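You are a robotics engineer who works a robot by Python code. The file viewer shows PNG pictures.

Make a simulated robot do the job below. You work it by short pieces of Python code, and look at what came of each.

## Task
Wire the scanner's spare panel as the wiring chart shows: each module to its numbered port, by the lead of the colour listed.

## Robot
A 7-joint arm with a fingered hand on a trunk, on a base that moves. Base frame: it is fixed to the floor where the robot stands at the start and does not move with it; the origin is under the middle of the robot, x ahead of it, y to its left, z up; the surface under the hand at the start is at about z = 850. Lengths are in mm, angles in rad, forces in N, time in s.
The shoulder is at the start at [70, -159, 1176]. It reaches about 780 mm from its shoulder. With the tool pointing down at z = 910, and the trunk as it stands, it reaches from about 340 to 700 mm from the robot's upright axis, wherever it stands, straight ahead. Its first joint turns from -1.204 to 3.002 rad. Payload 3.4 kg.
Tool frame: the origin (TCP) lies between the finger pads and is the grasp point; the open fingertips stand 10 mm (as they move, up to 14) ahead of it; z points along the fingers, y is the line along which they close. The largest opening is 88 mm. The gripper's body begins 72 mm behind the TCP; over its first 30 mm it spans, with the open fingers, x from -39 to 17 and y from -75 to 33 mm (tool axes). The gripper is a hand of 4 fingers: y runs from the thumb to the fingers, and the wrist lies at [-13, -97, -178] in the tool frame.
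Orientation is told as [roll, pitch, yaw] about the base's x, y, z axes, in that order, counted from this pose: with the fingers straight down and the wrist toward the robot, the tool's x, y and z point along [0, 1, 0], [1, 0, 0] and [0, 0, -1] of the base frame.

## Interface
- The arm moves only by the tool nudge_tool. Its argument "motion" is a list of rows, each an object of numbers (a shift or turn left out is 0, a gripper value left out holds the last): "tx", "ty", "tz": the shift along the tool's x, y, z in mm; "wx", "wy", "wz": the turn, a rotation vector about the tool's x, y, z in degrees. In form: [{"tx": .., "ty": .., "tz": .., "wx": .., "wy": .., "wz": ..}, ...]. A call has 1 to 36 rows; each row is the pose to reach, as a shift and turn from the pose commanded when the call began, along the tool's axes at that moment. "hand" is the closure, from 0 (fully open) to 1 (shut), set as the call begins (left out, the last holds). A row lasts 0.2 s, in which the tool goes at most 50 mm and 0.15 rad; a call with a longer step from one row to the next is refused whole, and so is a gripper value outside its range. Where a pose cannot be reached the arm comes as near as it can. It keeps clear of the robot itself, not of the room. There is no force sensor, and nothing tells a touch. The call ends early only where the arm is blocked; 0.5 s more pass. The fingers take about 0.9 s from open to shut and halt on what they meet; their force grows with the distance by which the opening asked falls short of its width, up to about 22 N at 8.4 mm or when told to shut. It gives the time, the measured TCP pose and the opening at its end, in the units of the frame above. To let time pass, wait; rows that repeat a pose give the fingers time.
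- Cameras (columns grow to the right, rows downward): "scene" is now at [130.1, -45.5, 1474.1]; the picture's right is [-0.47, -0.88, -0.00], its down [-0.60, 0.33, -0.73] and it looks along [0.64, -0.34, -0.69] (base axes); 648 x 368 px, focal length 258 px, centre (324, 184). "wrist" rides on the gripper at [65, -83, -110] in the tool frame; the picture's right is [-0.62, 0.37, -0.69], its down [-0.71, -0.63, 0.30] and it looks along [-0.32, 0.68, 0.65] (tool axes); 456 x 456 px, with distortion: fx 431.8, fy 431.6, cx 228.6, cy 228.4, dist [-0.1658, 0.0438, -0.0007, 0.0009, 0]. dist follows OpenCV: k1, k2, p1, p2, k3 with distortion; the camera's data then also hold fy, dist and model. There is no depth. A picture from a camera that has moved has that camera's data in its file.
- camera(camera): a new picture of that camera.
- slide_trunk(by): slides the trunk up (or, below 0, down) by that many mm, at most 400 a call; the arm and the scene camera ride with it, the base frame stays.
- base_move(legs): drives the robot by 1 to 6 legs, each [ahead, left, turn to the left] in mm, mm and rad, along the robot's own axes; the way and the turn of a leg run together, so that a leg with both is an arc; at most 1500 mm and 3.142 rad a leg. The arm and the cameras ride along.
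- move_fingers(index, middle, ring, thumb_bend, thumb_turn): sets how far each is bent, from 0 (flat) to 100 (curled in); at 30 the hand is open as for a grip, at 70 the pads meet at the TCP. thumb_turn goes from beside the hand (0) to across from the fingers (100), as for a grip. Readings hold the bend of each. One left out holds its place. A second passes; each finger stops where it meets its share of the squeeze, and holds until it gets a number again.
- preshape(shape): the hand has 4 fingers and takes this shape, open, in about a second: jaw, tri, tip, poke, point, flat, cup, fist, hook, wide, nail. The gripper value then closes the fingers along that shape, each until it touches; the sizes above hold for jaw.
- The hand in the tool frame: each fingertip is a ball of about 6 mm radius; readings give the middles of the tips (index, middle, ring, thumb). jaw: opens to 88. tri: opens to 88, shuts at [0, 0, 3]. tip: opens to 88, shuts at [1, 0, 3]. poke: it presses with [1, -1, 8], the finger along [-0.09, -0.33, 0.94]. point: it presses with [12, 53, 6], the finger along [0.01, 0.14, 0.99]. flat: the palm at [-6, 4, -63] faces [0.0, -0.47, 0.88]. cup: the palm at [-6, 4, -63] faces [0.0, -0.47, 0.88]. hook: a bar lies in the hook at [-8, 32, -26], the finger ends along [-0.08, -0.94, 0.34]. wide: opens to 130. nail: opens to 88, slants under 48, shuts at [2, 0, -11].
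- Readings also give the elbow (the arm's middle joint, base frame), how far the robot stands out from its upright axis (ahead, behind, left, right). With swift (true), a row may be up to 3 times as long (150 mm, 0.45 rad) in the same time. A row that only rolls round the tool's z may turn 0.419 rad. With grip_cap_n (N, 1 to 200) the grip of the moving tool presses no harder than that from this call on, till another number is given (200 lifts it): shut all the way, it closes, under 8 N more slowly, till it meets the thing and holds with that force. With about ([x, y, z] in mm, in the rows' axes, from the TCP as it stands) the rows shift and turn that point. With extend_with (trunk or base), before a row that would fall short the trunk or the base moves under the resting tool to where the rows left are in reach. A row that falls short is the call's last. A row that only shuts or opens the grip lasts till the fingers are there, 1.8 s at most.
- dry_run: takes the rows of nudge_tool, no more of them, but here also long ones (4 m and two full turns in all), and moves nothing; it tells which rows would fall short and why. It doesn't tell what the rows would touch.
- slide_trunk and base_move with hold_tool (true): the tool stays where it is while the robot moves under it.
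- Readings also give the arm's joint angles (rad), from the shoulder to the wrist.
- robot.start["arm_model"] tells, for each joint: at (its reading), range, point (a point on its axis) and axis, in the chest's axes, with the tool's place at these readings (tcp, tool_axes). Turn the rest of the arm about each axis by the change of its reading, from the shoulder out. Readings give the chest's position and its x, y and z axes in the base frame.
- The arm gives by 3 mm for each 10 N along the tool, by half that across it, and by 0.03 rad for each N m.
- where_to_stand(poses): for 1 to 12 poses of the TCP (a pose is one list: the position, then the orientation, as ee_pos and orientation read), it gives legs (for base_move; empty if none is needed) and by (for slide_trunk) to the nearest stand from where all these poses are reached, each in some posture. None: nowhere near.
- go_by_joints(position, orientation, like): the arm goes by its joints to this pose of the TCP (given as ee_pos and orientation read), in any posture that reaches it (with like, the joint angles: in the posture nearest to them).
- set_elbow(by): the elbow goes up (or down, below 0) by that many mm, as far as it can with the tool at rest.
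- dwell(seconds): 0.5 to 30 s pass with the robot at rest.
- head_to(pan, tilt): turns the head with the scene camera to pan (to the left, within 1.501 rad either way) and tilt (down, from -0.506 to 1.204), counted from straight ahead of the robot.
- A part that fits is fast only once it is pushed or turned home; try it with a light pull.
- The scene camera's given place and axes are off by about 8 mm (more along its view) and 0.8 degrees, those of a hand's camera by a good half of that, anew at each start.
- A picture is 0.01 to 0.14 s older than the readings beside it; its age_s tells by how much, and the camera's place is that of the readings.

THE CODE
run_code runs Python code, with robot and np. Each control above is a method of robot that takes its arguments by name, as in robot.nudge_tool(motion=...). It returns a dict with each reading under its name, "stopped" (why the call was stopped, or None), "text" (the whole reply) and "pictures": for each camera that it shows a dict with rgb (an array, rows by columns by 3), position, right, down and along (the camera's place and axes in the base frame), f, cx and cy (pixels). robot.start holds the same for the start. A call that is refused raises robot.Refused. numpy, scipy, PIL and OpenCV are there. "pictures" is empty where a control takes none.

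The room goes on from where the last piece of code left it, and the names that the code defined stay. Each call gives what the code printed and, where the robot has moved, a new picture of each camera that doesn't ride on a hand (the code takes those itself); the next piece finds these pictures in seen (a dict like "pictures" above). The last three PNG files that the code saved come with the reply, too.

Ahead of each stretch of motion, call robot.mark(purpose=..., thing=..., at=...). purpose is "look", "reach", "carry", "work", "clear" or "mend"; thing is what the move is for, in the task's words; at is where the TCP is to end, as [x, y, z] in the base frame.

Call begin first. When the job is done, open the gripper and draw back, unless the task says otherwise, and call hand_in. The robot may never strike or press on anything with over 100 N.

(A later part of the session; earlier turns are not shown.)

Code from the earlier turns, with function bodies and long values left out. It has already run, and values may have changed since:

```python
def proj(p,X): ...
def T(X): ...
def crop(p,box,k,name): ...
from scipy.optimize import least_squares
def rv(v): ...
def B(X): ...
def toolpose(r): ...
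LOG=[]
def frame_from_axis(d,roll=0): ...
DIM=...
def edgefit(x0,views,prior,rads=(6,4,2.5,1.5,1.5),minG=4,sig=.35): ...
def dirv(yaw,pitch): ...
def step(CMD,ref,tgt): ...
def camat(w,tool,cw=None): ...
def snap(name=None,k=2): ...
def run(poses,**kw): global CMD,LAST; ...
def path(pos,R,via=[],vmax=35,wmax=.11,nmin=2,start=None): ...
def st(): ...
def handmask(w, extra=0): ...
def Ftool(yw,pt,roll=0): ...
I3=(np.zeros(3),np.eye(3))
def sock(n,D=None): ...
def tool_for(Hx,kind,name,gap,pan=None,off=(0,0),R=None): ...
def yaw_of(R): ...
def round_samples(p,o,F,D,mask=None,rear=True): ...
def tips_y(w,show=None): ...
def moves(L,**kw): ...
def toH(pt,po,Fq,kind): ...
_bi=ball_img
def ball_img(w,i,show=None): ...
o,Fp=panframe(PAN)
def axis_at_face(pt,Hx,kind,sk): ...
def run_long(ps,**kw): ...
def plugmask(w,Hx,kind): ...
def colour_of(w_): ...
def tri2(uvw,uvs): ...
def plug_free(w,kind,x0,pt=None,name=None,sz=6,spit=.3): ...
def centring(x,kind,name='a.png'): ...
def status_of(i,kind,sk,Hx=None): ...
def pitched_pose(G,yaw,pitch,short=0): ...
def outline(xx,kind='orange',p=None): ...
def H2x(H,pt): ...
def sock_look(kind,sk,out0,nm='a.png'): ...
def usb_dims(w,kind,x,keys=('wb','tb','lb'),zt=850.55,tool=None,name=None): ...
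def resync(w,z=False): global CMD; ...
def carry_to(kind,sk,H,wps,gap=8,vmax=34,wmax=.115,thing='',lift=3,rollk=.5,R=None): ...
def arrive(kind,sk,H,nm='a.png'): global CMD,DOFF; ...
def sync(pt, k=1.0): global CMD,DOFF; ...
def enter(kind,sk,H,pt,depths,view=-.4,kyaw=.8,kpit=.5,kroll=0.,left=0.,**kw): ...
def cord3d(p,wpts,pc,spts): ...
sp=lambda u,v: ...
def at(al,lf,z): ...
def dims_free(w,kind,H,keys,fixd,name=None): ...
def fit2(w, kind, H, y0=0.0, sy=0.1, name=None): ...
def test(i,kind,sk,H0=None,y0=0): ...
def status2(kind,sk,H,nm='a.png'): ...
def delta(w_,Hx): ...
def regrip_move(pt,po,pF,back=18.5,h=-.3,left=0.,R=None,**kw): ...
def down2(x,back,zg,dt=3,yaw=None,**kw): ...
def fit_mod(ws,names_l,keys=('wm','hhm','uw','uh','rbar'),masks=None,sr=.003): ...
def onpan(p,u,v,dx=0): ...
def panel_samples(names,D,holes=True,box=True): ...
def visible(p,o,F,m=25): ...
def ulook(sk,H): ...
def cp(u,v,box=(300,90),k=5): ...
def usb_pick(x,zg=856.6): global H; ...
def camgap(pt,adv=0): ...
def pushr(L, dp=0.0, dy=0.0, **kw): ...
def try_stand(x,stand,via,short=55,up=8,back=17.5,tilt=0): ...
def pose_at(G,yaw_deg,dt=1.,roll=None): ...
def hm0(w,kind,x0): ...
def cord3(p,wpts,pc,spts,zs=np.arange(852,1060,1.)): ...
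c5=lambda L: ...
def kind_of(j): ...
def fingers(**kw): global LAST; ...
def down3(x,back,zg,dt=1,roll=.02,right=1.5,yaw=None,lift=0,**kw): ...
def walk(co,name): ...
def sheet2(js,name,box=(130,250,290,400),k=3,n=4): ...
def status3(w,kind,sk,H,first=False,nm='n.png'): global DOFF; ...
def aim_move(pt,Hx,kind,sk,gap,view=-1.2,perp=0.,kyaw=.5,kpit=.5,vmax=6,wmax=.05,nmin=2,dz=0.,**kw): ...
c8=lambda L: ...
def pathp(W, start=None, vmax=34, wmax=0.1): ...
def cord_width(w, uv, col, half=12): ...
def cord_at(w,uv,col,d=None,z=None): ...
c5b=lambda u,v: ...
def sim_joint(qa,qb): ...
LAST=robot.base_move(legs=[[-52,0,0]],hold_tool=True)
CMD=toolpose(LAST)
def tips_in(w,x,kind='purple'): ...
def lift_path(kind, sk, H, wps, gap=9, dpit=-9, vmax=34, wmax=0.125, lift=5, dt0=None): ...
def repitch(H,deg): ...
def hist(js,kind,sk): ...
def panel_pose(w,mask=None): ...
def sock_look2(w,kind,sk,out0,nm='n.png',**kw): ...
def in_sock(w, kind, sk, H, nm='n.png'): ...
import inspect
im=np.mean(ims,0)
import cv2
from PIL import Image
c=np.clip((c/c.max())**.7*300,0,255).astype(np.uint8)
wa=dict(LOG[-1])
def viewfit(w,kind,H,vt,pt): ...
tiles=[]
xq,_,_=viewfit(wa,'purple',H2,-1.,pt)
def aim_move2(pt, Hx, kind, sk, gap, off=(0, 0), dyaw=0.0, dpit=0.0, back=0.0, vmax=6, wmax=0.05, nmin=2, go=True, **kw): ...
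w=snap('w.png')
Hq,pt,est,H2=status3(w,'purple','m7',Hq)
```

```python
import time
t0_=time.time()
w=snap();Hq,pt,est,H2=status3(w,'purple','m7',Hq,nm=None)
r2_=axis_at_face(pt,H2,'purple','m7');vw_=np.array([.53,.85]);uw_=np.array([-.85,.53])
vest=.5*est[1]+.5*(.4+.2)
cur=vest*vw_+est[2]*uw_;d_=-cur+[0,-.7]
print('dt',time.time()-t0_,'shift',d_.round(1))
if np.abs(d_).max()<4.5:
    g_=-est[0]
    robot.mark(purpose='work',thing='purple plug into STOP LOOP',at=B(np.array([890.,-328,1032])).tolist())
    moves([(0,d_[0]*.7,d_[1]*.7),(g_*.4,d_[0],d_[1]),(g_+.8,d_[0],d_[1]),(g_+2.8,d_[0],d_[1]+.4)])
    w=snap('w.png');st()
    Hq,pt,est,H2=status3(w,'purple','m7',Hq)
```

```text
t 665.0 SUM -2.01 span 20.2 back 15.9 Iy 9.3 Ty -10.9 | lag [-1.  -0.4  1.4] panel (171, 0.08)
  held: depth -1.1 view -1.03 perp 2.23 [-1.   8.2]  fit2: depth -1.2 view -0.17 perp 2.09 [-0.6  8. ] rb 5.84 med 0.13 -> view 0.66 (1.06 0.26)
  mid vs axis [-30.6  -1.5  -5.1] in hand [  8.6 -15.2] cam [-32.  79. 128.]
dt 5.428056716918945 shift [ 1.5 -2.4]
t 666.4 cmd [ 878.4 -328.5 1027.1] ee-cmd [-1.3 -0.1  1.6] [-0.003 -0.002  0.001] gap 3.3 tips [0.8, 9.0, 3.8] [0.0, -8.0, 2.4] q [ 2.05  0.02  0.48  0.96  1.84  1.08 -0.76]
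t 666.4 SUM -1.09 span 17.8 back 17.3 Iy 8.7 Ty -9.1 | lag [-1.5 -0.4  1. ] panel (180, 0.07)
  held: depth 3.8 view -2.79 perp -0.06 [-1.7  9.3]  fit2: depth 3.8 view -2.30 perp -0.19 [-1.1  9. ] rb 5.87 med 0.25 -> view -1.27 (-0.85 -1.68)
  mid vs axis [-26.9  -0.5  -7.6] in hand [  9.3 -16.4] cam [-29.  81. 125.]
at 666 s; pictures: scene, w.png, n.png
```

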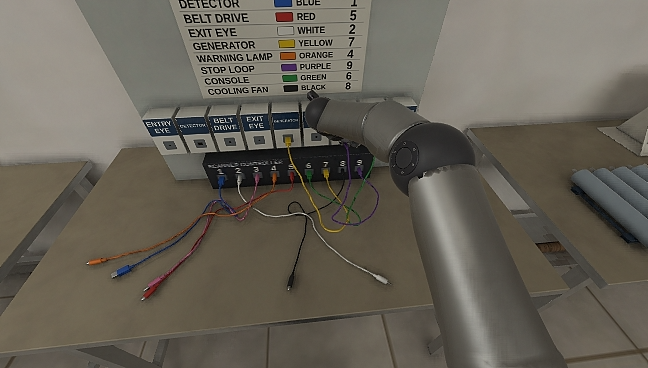

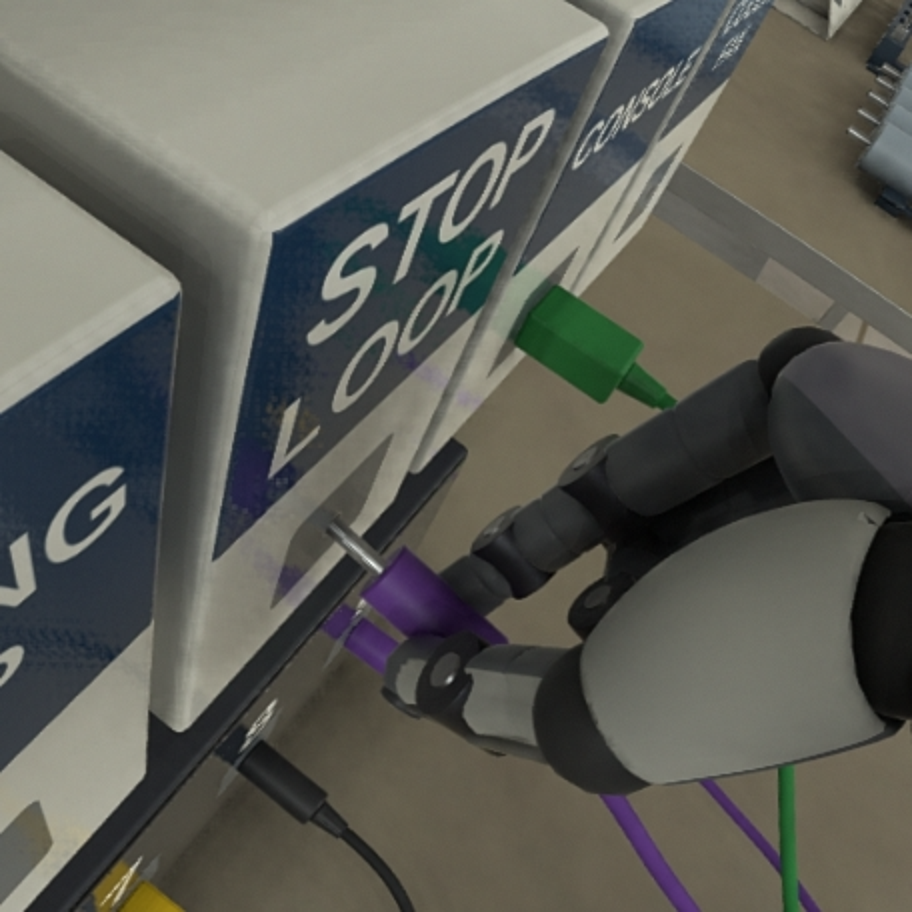

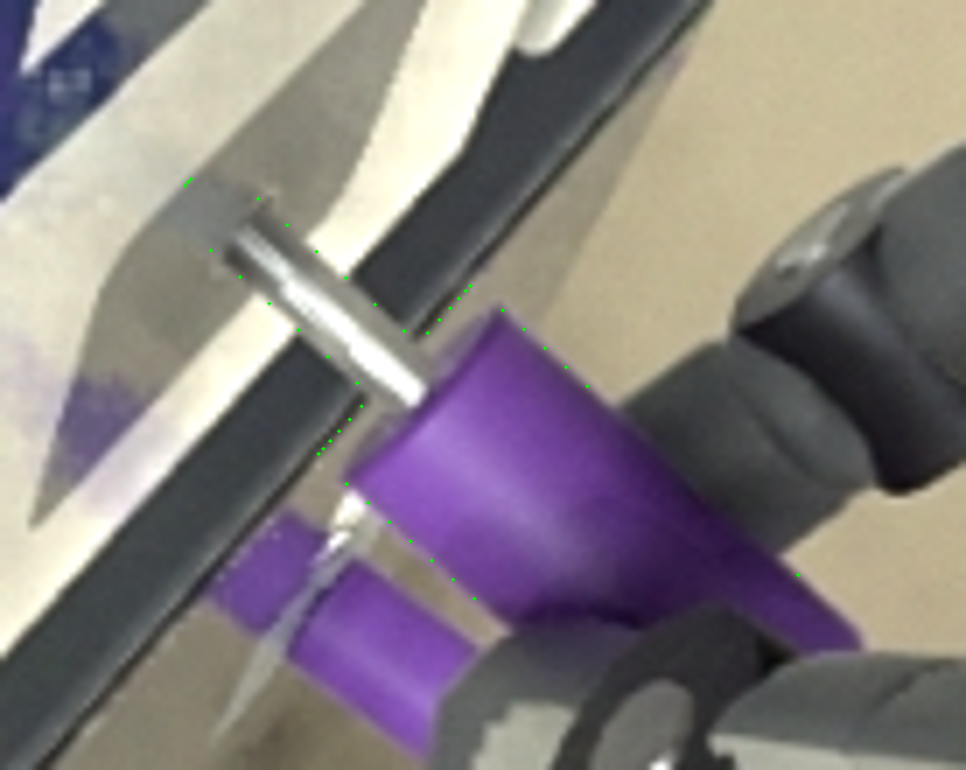

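```python
w=snap()
Hs=Hq.copy();Hs[:3]-=Ftool(*Hq[3:])[:,0]*1.4
Hq,pt,ax=in_sock(w,'purple','m7',Hs)
print(camgap(pt), np.degrees(np.arcsin(CMD[1][2,0])), np.degrees(yaw_of(CMD[1])))
```

```text
t 666.4 depth 3.4 tilt left,up [ 0.7 10.1] axis at pinch [-27.4  -0.3  -5.1] mid [-26.9  -0.5  -7.6] back 17.2 e -2.5 SUM -2.3 span 17.8 lag [-1.5 -0.4  0.9] med 0.24 (183, 0.06)
34.9 28.2378591965426 8.099418858195374
at 666 s; pictures: n.png
```

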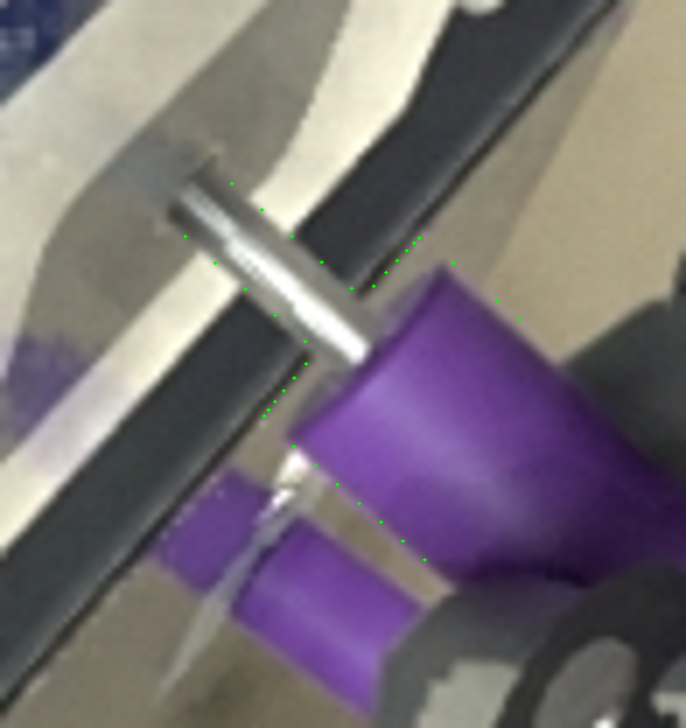

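```python
def avg_snap(n=6):
    ws=[snap() for _ in range(n)];w=dict(ws[-1])
    for _ in range(n-1):LOG.pop(-2)
    w['rgb']=np.mean([q['rgb'].astype(float) for q in ws],0).round().astype(np.uint8);LOG[-1]=w;return w
w=avg_snap(8);pt=panel_pose(w,plugmask(w,Hq,'purple'))
def rim_overlay(w,pt,kind,sk,L,box=(150,245,262,335),k=7,gain=1.5):
    p=camat(w,pt);hole=o+Fp@sock(sk);D=DIM[kind];tiles=[];th=np.linspace(0,2*np.pi,48)
    for dep,yw,pi_ in L:
        Fq=Fp@frame_from_axis(dirv(np.radians(yw),np.radians(pi_)));oo=hole-Fq[:,0]*(D['lp']-dep)
        t=cv2.resize(np.clip((w['rgb'][box[1]:box[3],box[0]:box[2]]/255.)**.7*255*gain,0,255).astype(np.uint8),None,fx=k,fy=k,interpolation=cv2.INTER_CUBIC).copy()
        for xx_,r_ in ((0,5.85),(-D['lb'],5.85),(0,D['rp']),(D['lp']-dep,D['rp'])):
            uv=proj(p,oo+np.c_[np.full(48,xx_),r_*np.cos(th),r_*np.sin(th)][::1 if r_>3 else 3]@Fq.T)
            for u_,v_ in uv:cv2.circle(t,(int((u_-box[0]+.5)*k),int((v_-box[1]+.5)*k)),1,(0,255,0),-1)
        cv2.putText(t,'%.1f %.1f %.1f'%(dep,yw,pi_),(10,30),0,1,(255,0,0),2);tiles.append(t)
    Image.fromarray(np.vstack([np.hstack(tiles[:2]),np.hstack(tiles[2:])]) if len(tiles)==4 else np.hstack(tiles)).save('z.png')
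rim_overlay(w,pt,'purple','m7',[(2.2,.53*v-.85*4.8,.85*v+.53*4.8) for v in (9,12,15,18)])
```

```text
at 666 s; pictures: z.png
```

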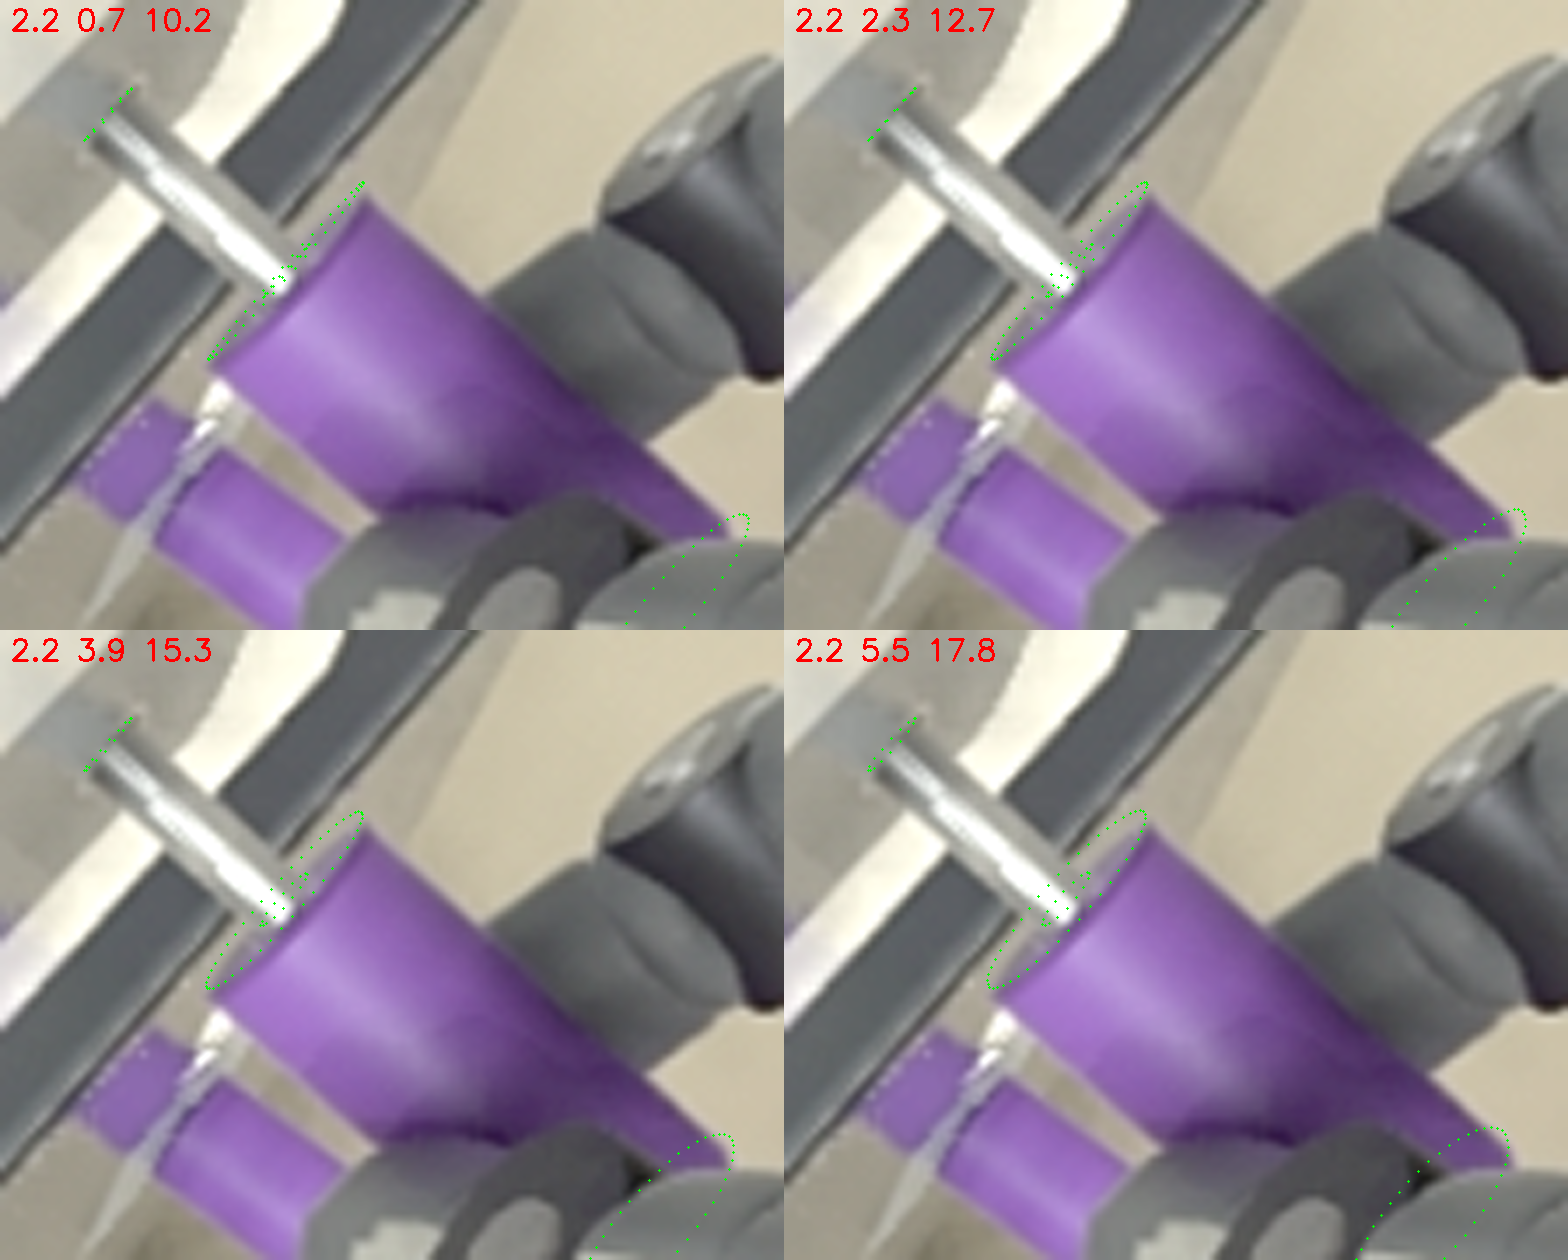

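```python
from scipy.ndimage import map_coordinates, gaussian_filter
def rimfit(w,pt,kind,sk,x0,chan=None,nm='z.png',span=68,box=(140,235,262,335)):
    # x: depth, yaw, pitch(deg); near half of the front rim + body silhouettes, axis through the hole
    p=camat(w,pt);hole=o+Fp@sock(sk);D=DIM[kind];mk=handmask(w,-1.5);rgb=w['rgb'].astype(float)
    I=gaussian_filter(chan(rgb),.5)
    def pose(x):
        Fq=Fp@frame_from_axis(dirv(np.radians(x[1]),np.radians(x[2])));return hole+Fp@[0,x[3],x[4]]-Fq[:,0]*(D['lp']-x[0]),Fq
    def pts(x):
        oo,Fq=pose(x);c=Fq.T@(p['position']-oo);ph=np.arctan2(c[2],c[1]);rb=x[5];P=[];Tn=[]
        for a in ph+np.radians(np.linspace(-span,span,29)):P.append([0,rb*np.cos(a),rb*np.sin(a)]);Tn.append([0,-np.sin(a),np.cos(a)])
        da=np.arccos(rb/np.hypot(c[1],c[2]))
        for s_ in(-1,1):
            for xx_ in np.linspace(-1.5,-24,24):P.append([xx_,rb*np.cos(ph+s_*da),rb*np.sin(ph+s_*da)]);Tn.append([1,0,0])
        P=np.array(P);Tn=np.array(Tn,float);uv=proj(p,oo+P@Fq.T);t=proj(p,oo+(P+.05*Tn)@Fq.T)-uv;t/=np.linalg.norm(t,axis=1)[:,None];n=np.c_[-t[:,1],t[:,0]]
        cen=proj(p,oo+np.c_[np.minimum(P[:,0],-3),0*P[:,1:]]@Fq.T);cen[:29]=uv[:29]+(proj(p,oo-Fq[:,0]*3)-proj(p,oo))
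        n*=np.sign(((uv-cen)*n).sum(1))[:,None];return uv,n
    x=np.r_[x0,0,0,5.85]
    for rad in (4,2.5,1.5,1.5):
        uv,n=pts(x);s=np.arange(-rad-.5,rad+.51,.1);q=uv[:,None]+n[:,None]*s[None,:,None]
        v=map_coordinates(I,[q[...,1],q[...,0]],order=3);g=(v[:,:-10]-v[:,10:]);j=g.argmax(1);tg=uv+n*s[5:-5][j][:,None];gm=g.max(1)
        ok=mk(uv)&(gm>2)&(j>0)&(j<g.shape[1]-1)
        def f(x):
            u,_=pts(x);d=((u-tg)*n).sum(1)[ok]/max(.2,rad/8);return np.r_[np.sign(d)*np.sqrt(2*np.log1p(d*d/2)),x[3:5]/.25,(x[5]-5.85)/.3]
        so=least_squares(f,x);x=so.x
    sd=np.sqrt(np.diag(np.linalg.pinv(so.jac.T@so.jac)));u,_=pts(x);d=((u-tg)*n).sum(1)
    oo,Fq=pose(x);a,b=tips_y(w);mid=pt[0]+pt[1]@(a+b)/2;e=Fq.T@(mid-oo);ax=Fp.T@(oo+Fq[:,0]*e[0]-hole)
    print('rim: depth %.1f yaw %.1f pitch %.1f (view %.1f+-%.1f)'%(*x[:3],x[1]*.53+x[2]*.85,np.hypot(sd[1],sd[2])),'rb %.2f'%x[5],'n',ok[:29].sum(),ok[29:].sum(),'rms %.2f'%np.sqrt(np.mean(d[ok]**2)),'axis at pinch',ax.round(1),'mid in plug',e.round(1))
    if nm:
        k=8;t=cv2.resize(np.clip((w['rgb'][box[1]:box[3],box[0]:box[2]]/255.)**.7*255*1.4,0,255).astype(np.uint8),None,fx=k,fy=k,interpolation=cv2.INTER_CUBIC).copy()
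        for U,col in ((u[ok],(0,255,0)),(tg[ok],(255,0,0))):
            for u_,v_ in U:cv2.circle(t,(int((u_-box[0]+.5)*k),int((v_-box[1]+.5)*k)),1,col,-1)
        Image.fromarray(t).save(nm)
    return x,ax,toH(pt,oo,Fq,kind)
chP=lambda a:(a[...,0]*.3+a[...,2]*.7-a[...,1])
for v in (9,18):
    xr,ax,Hq=rimfit(w,pt,'purple','m7',[1.8,.53*v-.85*4.8,.85*v+.53*4.8],chP)
xr,ax,Hq=rimfit(w,pt,'purple','m7',xr[:3],lambda a:(a[...,2]-a[...,1])/(a.sum(2)+10)*200)
```

```text
rim: depth 2.3 yaw 5.2 pitch 18.4 (view 18.4+-0.9) rb 5.91 n 29 23 rms 0.19 axis at pinch [-26.3  -2.2  -8.9] mid in plug [-16.1   1.8   1.4]
rim: depth 2.3 yaw 5.2 pitch 18.4 (view 18.4+-0.9) rb 5.91 n 29 23 rms 0.18 axis at pinch [-26.3  -2.2  -8.9] mid in plug [-16.1   1.8   1.4]
rim: depth 2.0 yaw 2.5 pitch 15.3 (view 14.4+-0.9) rb 5.73 n 29 22 rms 0.18 axis at pinch [-26.9  -1.1  -7.4] mid in plug [-16.    0.6  -0.1]
at 666 s; pictures: z.png
```

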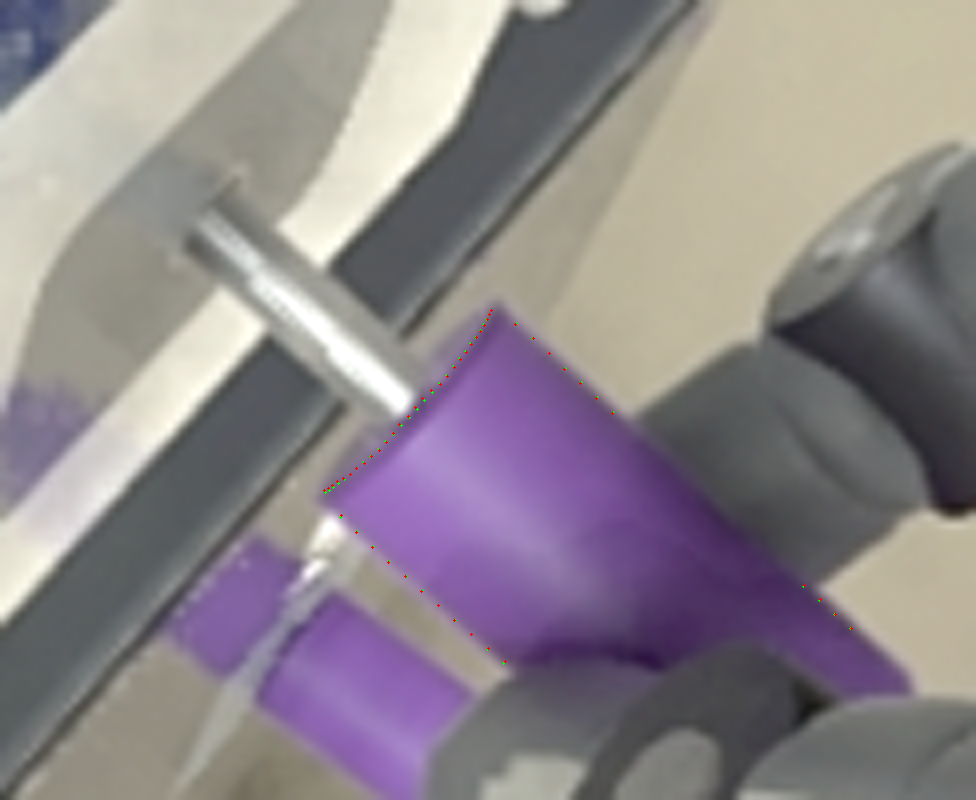

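```python
moves([(.1,.3,2.2),(.2,.6,4.4),(.3,.9,6.4),(.5,1.0,7.8)])
w=avg_snap(4);st();crop(w,(0,0,456,456),2,'w.png')
pt=panel_pose(w,plugmask(w,Hq,'purple'));print('lag',(Fp.T@(pt[0]-CMD[0])).round(1))
chN=lambda a:(a[...,2]-a[...,1])/(a.sum(2)+10)*200
xr,ax,Hq=rimfit(w,pt,'purple','m7',[3.2,0,2],chN)
Hq,pt,ax=in_sock(w,'purple','m7',Hq)
```

```text
t 667.9 cmd [ 878.9 -327.5 1034.9] ee-cmd [-1.9 -1.1  0.7] [-0.003 -0.002  0.001] gap 2.6 tips [0.8, 9.0, 3.8] [-0.7, -9.8, 3.3] q [ 2.06  0.02  0.48  0.95  1.84  1.1  -0.77]
lag [-1.8 -0.6  0.9]
rim: depth 2.4 yaw -0.7 pitch -0.9 (view -1.2+-0.7) rb 5.70 n 29 23 rms 0.10 axis at pinch [-26.7   0.3   0.4] mid in plug [-15.1   0.2  -0.3]
t 667.9 depth 2.9 tilt left,up [-2.  -1.3] axis at pinch [-26.7   0.5   0.9] mid [-26.7   0.5   0.2] back 15.7 e -0.7 SUM -0.8 span 18.3 lag [-1.8 -0.6  0.9] med 0.48 (187, 0.08)
at 668 s; pictures: scene, w.png, z.png, n.png
```

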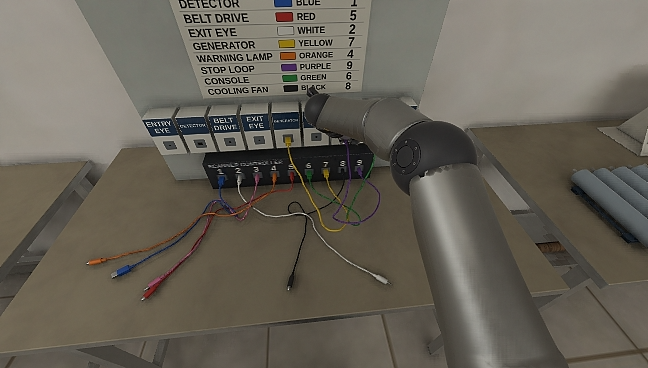

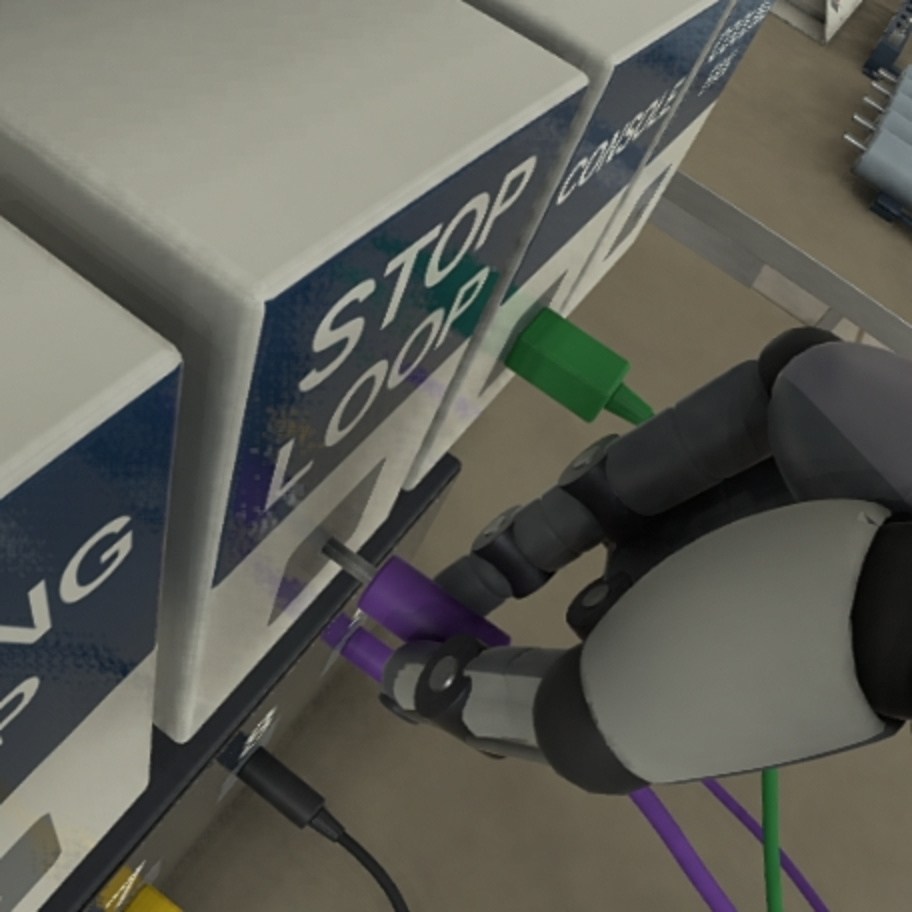

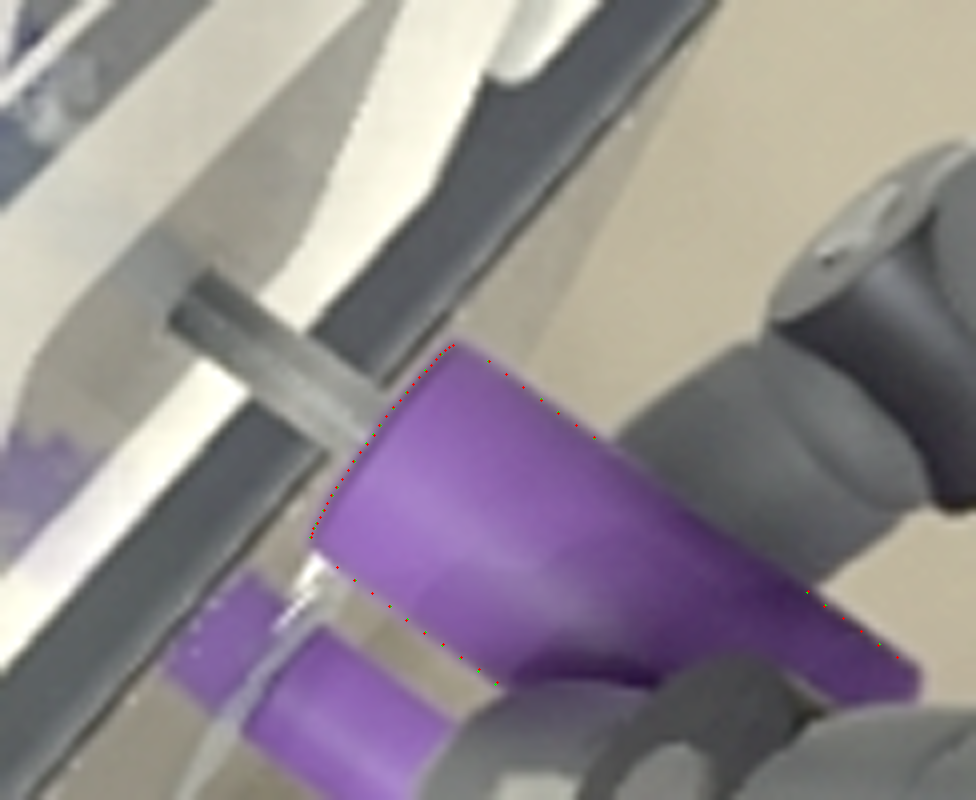

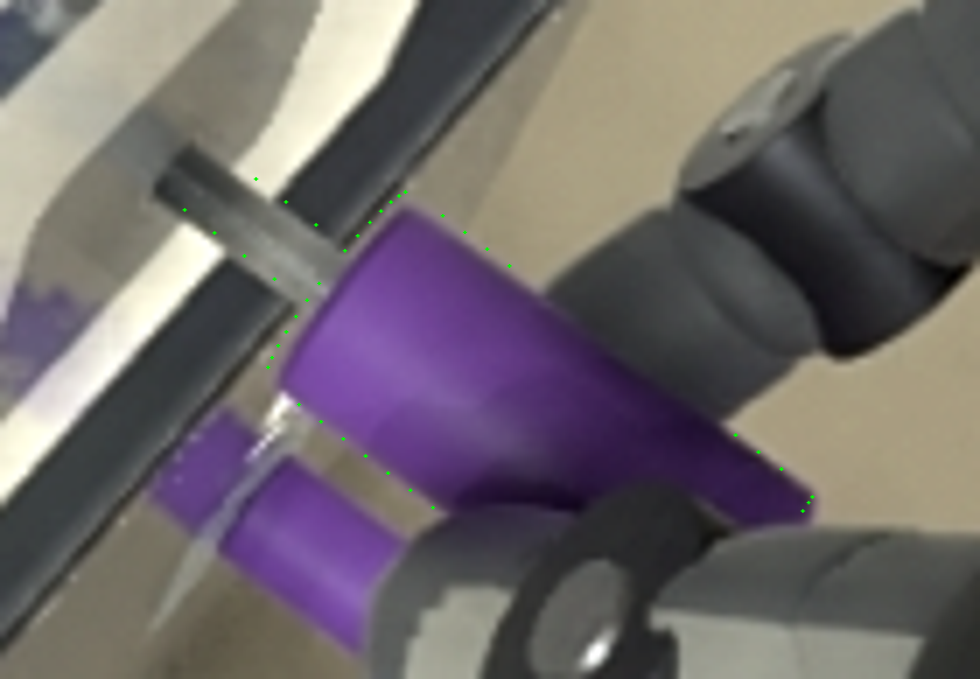

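```python
def look_in(kind,sk,x0,ch,n=3,nm='z.png'):
    global w,pt,Hq
    w=avg_snap(n);st();pt=panel_pose(w,plugmask(w,Hq,kind));a,b=tips_y(w)
    print('lag',(Fp.T@(pt[0]-CMD[0])).round(1),'span %.1f'%(a[1]-b[1]),'mid',(Fp.T@(pt[0]+pt[1]@(a+b)/2-o)-sock(sk)).round(1),w['pn'])
    xr,ax,Hq=rimfit(w,pt,kind,sk,x0,ch,nm=nm);return xr
moves([(1.6,0,-.2),(3.3,.1,-.4),(5,.2,-.5)])
xr=look_in('purple','m7',[5.5,0,0],chN)
```

```text
t 669.1 cmd [ 883.9 -327.3 1034.4] ee-cmd [-2.8 -1.2  1.6] [-0.003 -0.002  0.001] gap 4.0 tips [0.8, 9.0, 3.8] [-0.7, -9.8, 3.3] q [ 2.04  0.01  0.49  0.91  1.85  1.1  -0.8 ]
lag [-2.7 -1.   2. ] span 18.3 mid [-23.    0.3   0.8] (192, 0.07)
rim: depth 8.4 yaw 2.6 pitch 2.7 (view 3.6+-1.2) rb 5.71 n 14 17 rms 0.40 axis at pinch [-22.9  -1.   -1.1] mid in plug [-17.3   1.3   1.9]
at 669 s; pictures: scene, z.png
```

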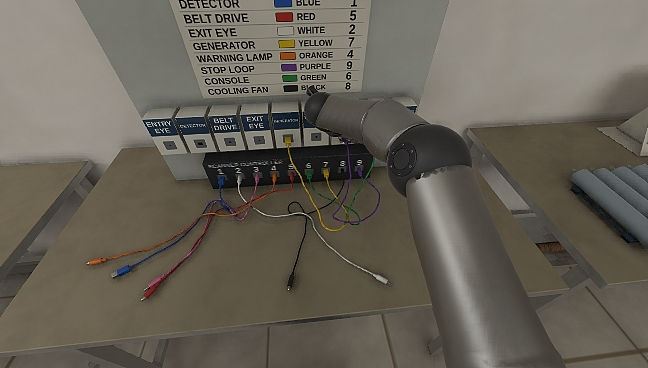

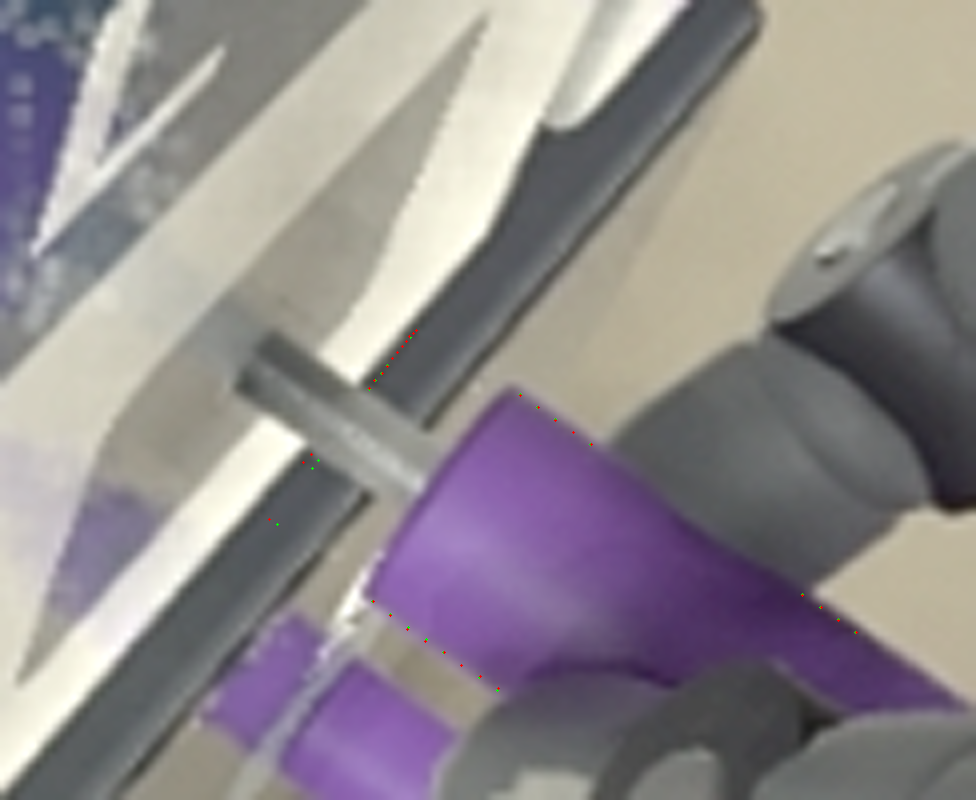

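```python
xr,ax,Hq=rimfit(w,pt,'purple','m7',[2.5,0,0],chN)
print(LAST['text'])
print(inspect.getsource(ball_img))
prev=None
for i,q in enumerate(LOG):
    r=q['r']
    if r is prev:continue
    prev=r
    c=T(q['cmd'][0]);e=T(toolpose(r)[0])-c
    if c[0]>872 and r['finger_gap']<14:
        print(i,r['t'],c.round(0),e.round(1),r['finger_gap'],r['fingertips'][0],r['fingertips'][3],[r[k] for k in r if 'bend' in k or 'fingers'==k])
```

```text
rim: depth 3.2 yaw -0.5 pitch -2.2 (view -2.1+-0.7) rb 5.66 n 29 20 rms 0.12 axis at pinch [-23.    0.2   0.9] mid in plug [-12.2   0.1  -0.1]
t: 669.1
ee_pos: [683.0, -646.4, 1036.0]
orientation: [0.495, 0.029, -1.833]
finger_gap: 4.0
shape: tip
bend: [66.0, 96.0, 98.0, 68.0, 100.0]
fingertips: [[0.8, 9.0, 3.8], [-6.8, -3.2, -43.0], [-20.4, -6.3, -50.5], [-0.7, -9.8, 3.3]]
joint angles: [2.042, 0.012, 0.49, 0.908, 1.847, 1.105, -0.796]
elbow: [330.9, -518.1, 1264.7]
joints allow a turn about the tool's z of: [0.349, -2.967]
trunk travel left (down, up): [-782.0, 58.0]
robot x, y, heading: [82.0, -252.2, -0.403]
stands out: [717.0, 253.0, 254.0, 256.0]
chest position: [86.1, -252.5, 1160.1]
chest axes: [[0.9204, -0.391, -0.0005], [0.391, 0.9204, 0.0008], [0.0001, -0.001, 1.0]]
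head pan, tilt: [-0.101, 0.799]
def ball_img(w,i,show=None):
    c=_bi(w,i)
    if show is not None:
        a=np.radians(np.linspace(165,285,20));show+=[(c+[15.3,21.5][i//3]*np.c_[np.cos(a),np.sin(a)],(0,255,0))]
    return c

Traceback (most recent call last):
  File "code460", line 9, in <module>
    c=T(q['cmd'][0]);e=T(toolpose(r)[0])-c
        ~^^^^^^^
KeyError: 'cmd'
at 669 s; pictures: z.png
```

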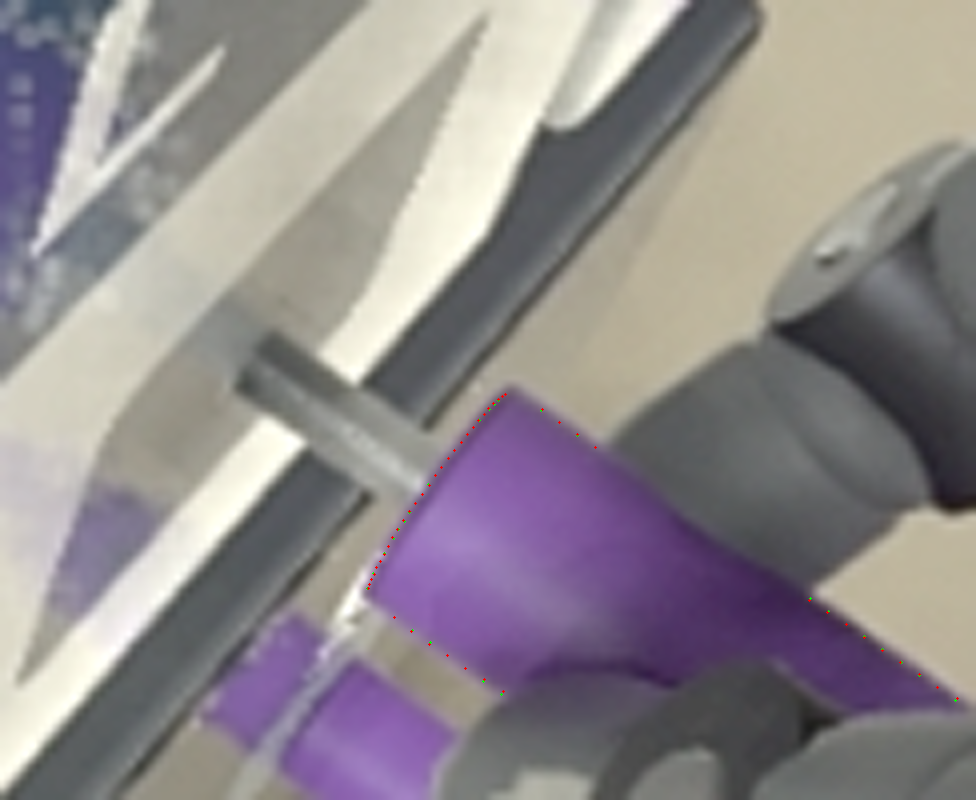

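```python
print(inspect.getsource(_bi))
prev=None
for i,q in enumerate(LOG):
    if 'cmd' not in q or 'r' not in q:continue
    r=q['r']
    if r is prev:continue
    prev=r
    c=T(q['cmd'][0]);e=T(toolpose(r)[0])-c
    if c[0]>868 and r['finger_gap']<16:
        try:a,b=tips_y(q);sp='%.1f %.1f'%(a[1],b[1])
        except Exception as ex:sp='-'
        print(i,r['t'],c.round(0),e.round(1),'gap',r['finger_gap'],r['fingertips'][0],r['fingertips'][3],sp,r['bend'][0],r['bend'][3],round(np.degrees(np.arcsin(q['cmd'][1][2,0]))))
```

```text
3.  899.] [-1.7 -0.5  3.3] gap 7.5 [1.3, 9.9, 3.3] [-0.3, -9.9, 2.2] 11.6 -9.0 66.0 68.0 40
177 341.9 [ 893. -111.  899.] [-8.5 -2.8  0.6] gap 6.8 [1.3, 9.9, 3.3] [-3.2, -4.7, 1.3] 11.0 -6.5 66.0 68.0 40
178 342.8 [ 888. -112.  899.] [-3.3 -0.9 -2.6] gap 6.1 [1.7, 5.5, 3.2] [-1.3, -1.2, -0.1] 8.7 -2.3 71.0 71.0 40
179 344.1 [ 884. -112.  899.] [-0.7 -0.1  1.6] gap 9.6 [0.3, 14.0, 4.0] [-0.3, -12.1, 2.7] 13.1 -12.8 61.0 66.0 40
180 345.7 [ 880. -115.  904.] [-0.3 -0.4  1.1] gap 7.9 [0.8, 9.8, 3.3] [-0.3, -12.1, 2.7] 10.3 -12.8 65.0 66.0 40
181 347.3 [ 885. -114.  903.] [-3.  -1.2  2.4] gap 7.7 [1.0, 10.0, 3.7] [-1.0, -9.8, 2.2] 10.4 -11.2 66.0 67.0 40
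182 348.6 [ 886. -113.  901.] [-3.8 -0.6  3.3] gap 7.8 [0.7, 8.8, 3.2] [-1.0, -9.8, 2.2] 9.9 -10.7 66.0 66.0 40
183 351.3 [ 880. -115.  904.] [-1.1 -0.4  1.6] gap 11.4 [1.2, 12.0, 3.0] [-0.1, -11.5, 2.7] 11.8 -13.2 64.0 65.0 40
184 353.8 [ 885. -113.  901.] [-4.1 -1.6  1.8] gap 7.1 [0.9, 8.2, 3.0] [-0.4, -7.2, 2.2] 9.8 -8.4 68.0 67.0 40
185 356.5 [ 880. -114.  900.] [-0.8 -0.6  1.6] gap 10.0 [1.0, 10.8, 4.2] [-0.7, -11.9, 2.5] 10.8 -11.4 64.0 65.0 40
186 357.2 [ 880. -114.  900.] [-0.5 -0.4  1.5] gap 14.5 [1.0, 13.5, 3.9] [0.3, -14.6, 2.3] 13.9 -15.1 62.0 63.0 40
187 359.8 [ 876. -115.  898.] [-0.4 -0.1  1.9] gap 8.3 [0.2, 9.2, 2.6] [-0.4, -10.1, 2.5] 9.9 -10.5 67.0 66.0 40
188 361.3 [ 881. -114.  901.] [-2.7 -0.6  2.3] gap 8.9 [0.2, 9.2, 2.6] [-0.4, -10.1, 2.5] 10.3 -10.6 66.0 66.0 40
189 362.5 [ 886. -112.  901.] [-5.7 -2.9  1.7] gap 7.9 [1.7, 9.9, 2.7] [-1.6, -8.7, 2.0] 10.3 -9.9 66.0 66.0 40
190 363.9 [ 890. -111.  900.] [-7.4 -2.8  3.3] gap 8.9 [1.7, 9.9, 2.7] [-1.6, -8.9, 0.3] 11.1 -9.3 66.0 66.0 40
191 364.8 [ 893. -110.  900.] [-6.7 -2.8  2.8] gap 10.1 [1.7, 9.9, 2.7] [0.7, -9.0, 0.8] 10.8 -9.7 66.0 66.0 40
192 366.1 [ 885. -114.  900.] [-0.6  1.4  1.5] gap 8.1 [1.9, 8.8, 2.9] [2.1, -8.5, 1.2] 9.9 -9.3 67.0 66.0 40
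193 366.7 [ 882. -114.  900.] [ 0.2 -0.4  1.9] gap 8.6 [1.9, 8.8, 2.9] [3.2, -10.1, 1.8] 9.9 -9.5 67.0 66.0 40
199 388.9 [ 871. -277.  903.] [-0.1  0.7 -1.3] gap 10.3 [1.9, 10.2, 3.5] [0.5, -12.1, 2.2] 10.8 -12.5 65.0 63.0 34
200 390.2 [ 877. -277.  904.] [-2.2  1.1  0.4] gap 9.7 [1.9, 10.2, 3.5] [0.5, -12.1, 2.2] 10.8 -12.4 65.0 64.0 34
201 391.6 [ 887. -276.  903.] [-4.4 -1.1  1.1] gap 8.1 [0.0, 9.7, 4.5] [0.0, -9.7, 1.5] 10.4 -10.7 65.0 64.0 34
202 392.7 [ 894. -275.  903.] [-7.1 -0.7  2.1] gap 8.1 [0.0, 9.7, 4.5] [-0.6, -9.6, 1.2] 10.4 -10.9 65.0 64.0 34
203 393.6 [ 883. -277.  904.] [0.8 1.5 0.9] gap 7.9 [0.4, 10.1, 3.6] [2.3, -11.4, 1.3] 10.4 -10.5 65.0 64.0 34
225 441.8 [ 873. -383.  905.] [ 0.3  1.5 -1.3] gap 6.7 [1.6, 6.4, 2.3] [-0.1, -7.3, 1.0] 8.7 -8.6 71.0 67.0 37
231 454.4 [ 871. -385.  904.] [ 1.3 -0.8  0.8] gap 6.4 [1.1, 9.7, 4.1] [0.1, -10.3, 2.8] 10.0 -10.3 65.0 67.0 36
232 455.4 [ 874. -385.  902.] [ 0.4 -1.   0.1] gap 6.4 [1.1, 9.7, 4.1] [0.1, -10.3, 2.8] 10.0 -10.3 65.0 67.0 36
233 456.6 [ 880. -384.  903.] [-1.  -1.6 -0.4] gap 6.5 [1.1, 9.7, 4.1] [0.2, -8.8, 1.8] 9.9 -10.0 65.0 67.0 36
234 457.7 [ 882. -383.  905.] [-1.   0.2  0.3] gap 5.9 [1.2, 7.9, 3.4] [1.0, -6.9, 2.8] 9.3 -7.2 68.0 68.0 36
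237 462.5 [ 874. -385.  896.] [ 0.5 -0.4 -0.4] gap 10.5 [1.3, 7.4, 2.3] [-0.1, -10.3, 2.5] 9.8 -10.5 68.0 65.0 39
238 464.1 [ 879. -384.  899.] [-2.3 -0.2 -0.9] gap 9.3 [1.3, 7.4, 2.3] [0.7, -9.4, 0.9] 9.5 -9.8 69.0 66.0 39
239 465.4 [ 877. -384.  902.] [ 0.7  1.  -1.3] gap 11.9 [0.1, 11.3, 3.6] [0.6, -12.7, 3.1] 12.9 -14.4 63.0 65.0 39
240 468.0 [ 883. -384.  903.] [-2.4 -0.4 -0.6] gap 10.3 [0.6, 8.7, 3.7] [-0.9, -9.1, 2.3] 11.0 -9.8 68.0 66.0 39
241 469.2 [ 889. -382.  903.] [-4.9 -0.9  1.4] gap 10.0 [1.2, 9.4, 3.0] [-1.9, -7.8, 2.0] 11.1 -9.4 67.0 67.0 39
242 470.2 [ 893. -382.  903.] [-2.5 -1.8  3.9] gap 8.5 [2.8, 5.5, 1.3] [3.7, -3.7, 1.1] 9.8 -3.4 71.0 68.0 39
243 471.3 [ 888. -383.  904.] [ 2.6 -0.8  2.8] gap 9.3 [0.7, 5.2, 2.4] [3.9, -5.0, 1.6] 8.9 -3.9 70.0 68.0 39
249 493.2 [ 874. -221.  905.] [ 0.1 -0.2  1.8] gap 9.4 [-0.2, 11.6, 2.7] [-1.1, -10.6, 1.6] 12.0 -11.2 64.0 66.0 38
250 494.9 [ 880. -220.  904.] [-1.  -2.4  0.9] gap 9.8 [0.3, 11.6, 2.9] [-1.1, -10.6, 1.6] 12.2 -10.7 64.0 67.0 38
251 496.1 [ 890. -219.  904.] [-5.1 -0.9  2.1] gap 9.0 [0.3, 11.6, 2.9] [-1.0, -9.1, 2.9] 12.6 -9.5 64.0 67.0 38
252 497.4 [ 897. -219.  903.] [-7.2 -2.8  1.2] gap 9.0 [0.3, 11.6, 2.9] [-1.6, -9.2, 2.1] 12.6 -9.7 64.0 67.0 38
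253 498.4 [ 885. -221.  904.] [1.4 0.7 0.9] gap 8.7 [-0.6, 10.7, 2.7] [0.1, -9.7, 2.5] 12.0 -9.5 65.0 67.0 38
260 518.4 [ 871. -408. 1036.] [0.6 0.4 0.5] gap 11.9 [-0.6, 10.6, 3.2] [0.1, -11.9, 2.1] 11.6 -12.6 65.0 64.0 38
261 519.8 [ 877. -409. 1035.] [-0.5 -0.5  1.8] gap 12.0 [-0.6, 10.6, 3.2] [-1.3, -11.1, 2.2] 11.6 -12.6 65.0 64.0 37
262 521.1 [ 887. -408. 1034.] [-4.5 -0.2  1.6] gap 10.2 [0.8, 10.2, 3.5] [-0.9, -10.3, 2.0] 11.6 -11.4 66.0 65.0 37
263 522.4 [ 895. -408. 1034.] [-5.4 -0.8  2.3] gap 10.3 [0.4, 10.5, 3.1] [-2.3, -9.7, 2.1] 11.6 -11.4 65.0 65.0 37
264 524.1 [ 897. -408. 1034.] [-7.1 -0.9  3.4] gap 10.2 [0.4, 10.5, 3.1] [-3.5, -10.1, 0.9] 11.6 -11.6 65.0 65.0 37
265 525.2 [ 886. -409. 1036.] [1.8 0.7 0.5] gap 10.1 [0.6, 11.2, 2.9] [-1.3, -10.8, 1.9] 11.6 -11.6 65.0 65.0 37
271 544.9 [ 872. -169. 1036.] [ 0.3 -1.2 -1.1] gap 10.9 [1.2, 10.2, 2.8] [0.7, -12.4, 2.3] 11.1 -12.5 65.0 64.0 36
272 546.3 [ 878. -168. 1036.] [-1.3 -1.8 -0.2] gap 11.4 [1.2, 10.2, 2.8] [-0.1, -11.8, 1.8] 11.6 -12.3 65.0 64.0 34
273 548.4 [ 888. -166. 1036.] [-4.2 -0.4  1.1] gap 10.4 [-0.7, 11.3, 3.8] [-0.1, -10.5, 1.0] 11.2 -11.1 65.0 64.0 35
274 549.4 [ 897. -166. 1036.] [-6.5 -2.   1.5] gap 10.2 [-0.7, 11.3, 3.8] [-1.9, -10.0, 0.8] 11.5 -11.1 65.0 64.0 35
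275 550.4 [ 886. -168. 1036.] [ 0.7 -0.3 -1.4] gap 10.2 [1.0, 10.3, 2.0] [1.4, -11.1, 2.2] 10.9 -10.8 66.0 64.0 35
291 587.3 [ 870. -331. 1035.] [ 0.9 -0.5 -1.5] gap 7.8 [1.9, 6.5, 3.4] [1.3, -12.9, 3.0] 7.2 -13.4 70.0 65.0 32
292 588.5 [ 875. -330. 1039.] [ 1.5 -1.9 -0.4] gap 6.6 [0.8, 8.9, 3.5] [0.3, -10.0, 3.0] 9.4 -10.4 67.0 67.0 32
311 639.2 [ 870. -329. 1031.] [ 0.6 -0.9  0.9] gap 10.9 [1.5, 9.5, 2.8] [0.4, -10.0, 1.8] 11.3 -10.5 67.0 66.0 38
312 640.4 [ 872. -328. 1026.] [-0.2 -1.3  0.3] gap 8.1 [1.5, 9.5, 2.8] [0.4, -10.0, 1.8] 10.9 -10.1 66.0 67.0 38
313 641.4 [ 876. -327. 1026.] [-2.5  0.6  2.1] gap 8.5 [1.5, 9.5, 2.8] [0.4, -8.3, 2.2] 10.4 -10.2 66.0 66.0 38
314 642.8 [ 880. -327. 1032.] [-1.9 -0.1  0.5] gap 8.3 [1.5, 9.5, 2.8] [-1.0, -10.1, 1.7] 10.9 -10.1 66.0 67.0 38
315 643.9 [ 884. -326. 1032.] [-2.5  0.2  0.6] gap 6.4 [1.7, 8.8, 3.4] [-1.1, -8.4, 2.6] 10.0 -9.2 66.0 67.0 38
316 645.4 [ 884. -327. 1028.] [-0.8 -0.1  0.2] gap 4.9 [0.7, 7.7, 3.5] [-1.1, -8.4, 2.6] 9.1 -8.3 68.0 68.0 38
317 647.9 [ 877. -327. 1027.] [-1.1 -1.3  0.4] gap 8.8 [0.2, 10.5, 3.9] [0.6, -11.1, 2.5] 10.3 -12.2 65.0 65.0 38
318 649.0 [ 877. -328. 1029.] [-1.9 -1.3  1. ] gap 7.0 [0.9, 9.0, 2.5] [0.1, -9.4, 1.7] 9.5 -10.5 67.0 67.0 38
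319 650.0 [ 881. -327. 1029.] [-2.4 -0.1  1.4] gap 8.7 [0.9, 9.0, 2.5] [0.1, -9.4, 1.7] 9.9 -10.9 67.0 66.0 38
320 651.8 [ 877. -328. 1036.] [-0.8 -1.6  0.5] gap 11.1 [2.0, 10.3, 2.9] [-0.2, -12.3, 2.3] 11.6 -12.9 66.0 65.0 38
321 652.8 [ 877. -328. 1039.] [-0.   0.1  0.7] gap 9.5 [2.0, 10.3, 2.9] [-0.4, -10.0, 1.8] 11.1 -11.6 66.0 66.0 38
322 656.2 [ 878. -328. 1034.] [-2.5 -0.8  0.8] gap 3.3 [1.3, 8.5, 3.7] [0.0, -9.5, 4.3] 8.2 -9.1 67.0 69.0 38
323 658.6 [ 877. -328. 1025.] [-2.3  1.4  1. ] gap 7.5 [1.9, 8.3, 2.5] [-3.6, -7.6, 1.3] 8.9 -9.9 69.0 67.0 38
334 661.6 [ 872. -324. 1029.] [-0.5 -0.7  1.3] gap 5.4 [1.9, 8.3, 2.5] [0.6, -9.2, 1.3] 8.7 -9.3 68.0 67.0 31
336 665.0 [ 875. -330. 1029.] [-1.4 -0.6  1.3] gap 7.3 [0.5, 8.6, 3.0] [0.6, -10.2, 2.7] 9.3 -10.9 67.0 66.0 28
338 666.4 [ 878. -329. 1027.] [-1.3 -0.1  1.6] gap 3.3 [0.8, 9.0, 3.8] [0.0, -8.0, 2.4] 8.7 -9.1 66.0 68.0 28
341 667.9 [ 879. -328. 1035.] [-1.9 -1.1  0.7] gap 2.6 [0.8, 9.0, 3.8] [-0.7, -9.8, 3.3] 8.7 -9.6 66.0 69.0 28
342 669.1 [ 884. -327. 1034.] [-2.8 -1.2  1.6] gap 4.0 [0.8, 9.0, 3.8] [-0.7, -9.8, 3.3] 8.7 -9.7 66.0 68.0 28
at 669 s; pictures: none, as the robot has not moved
```

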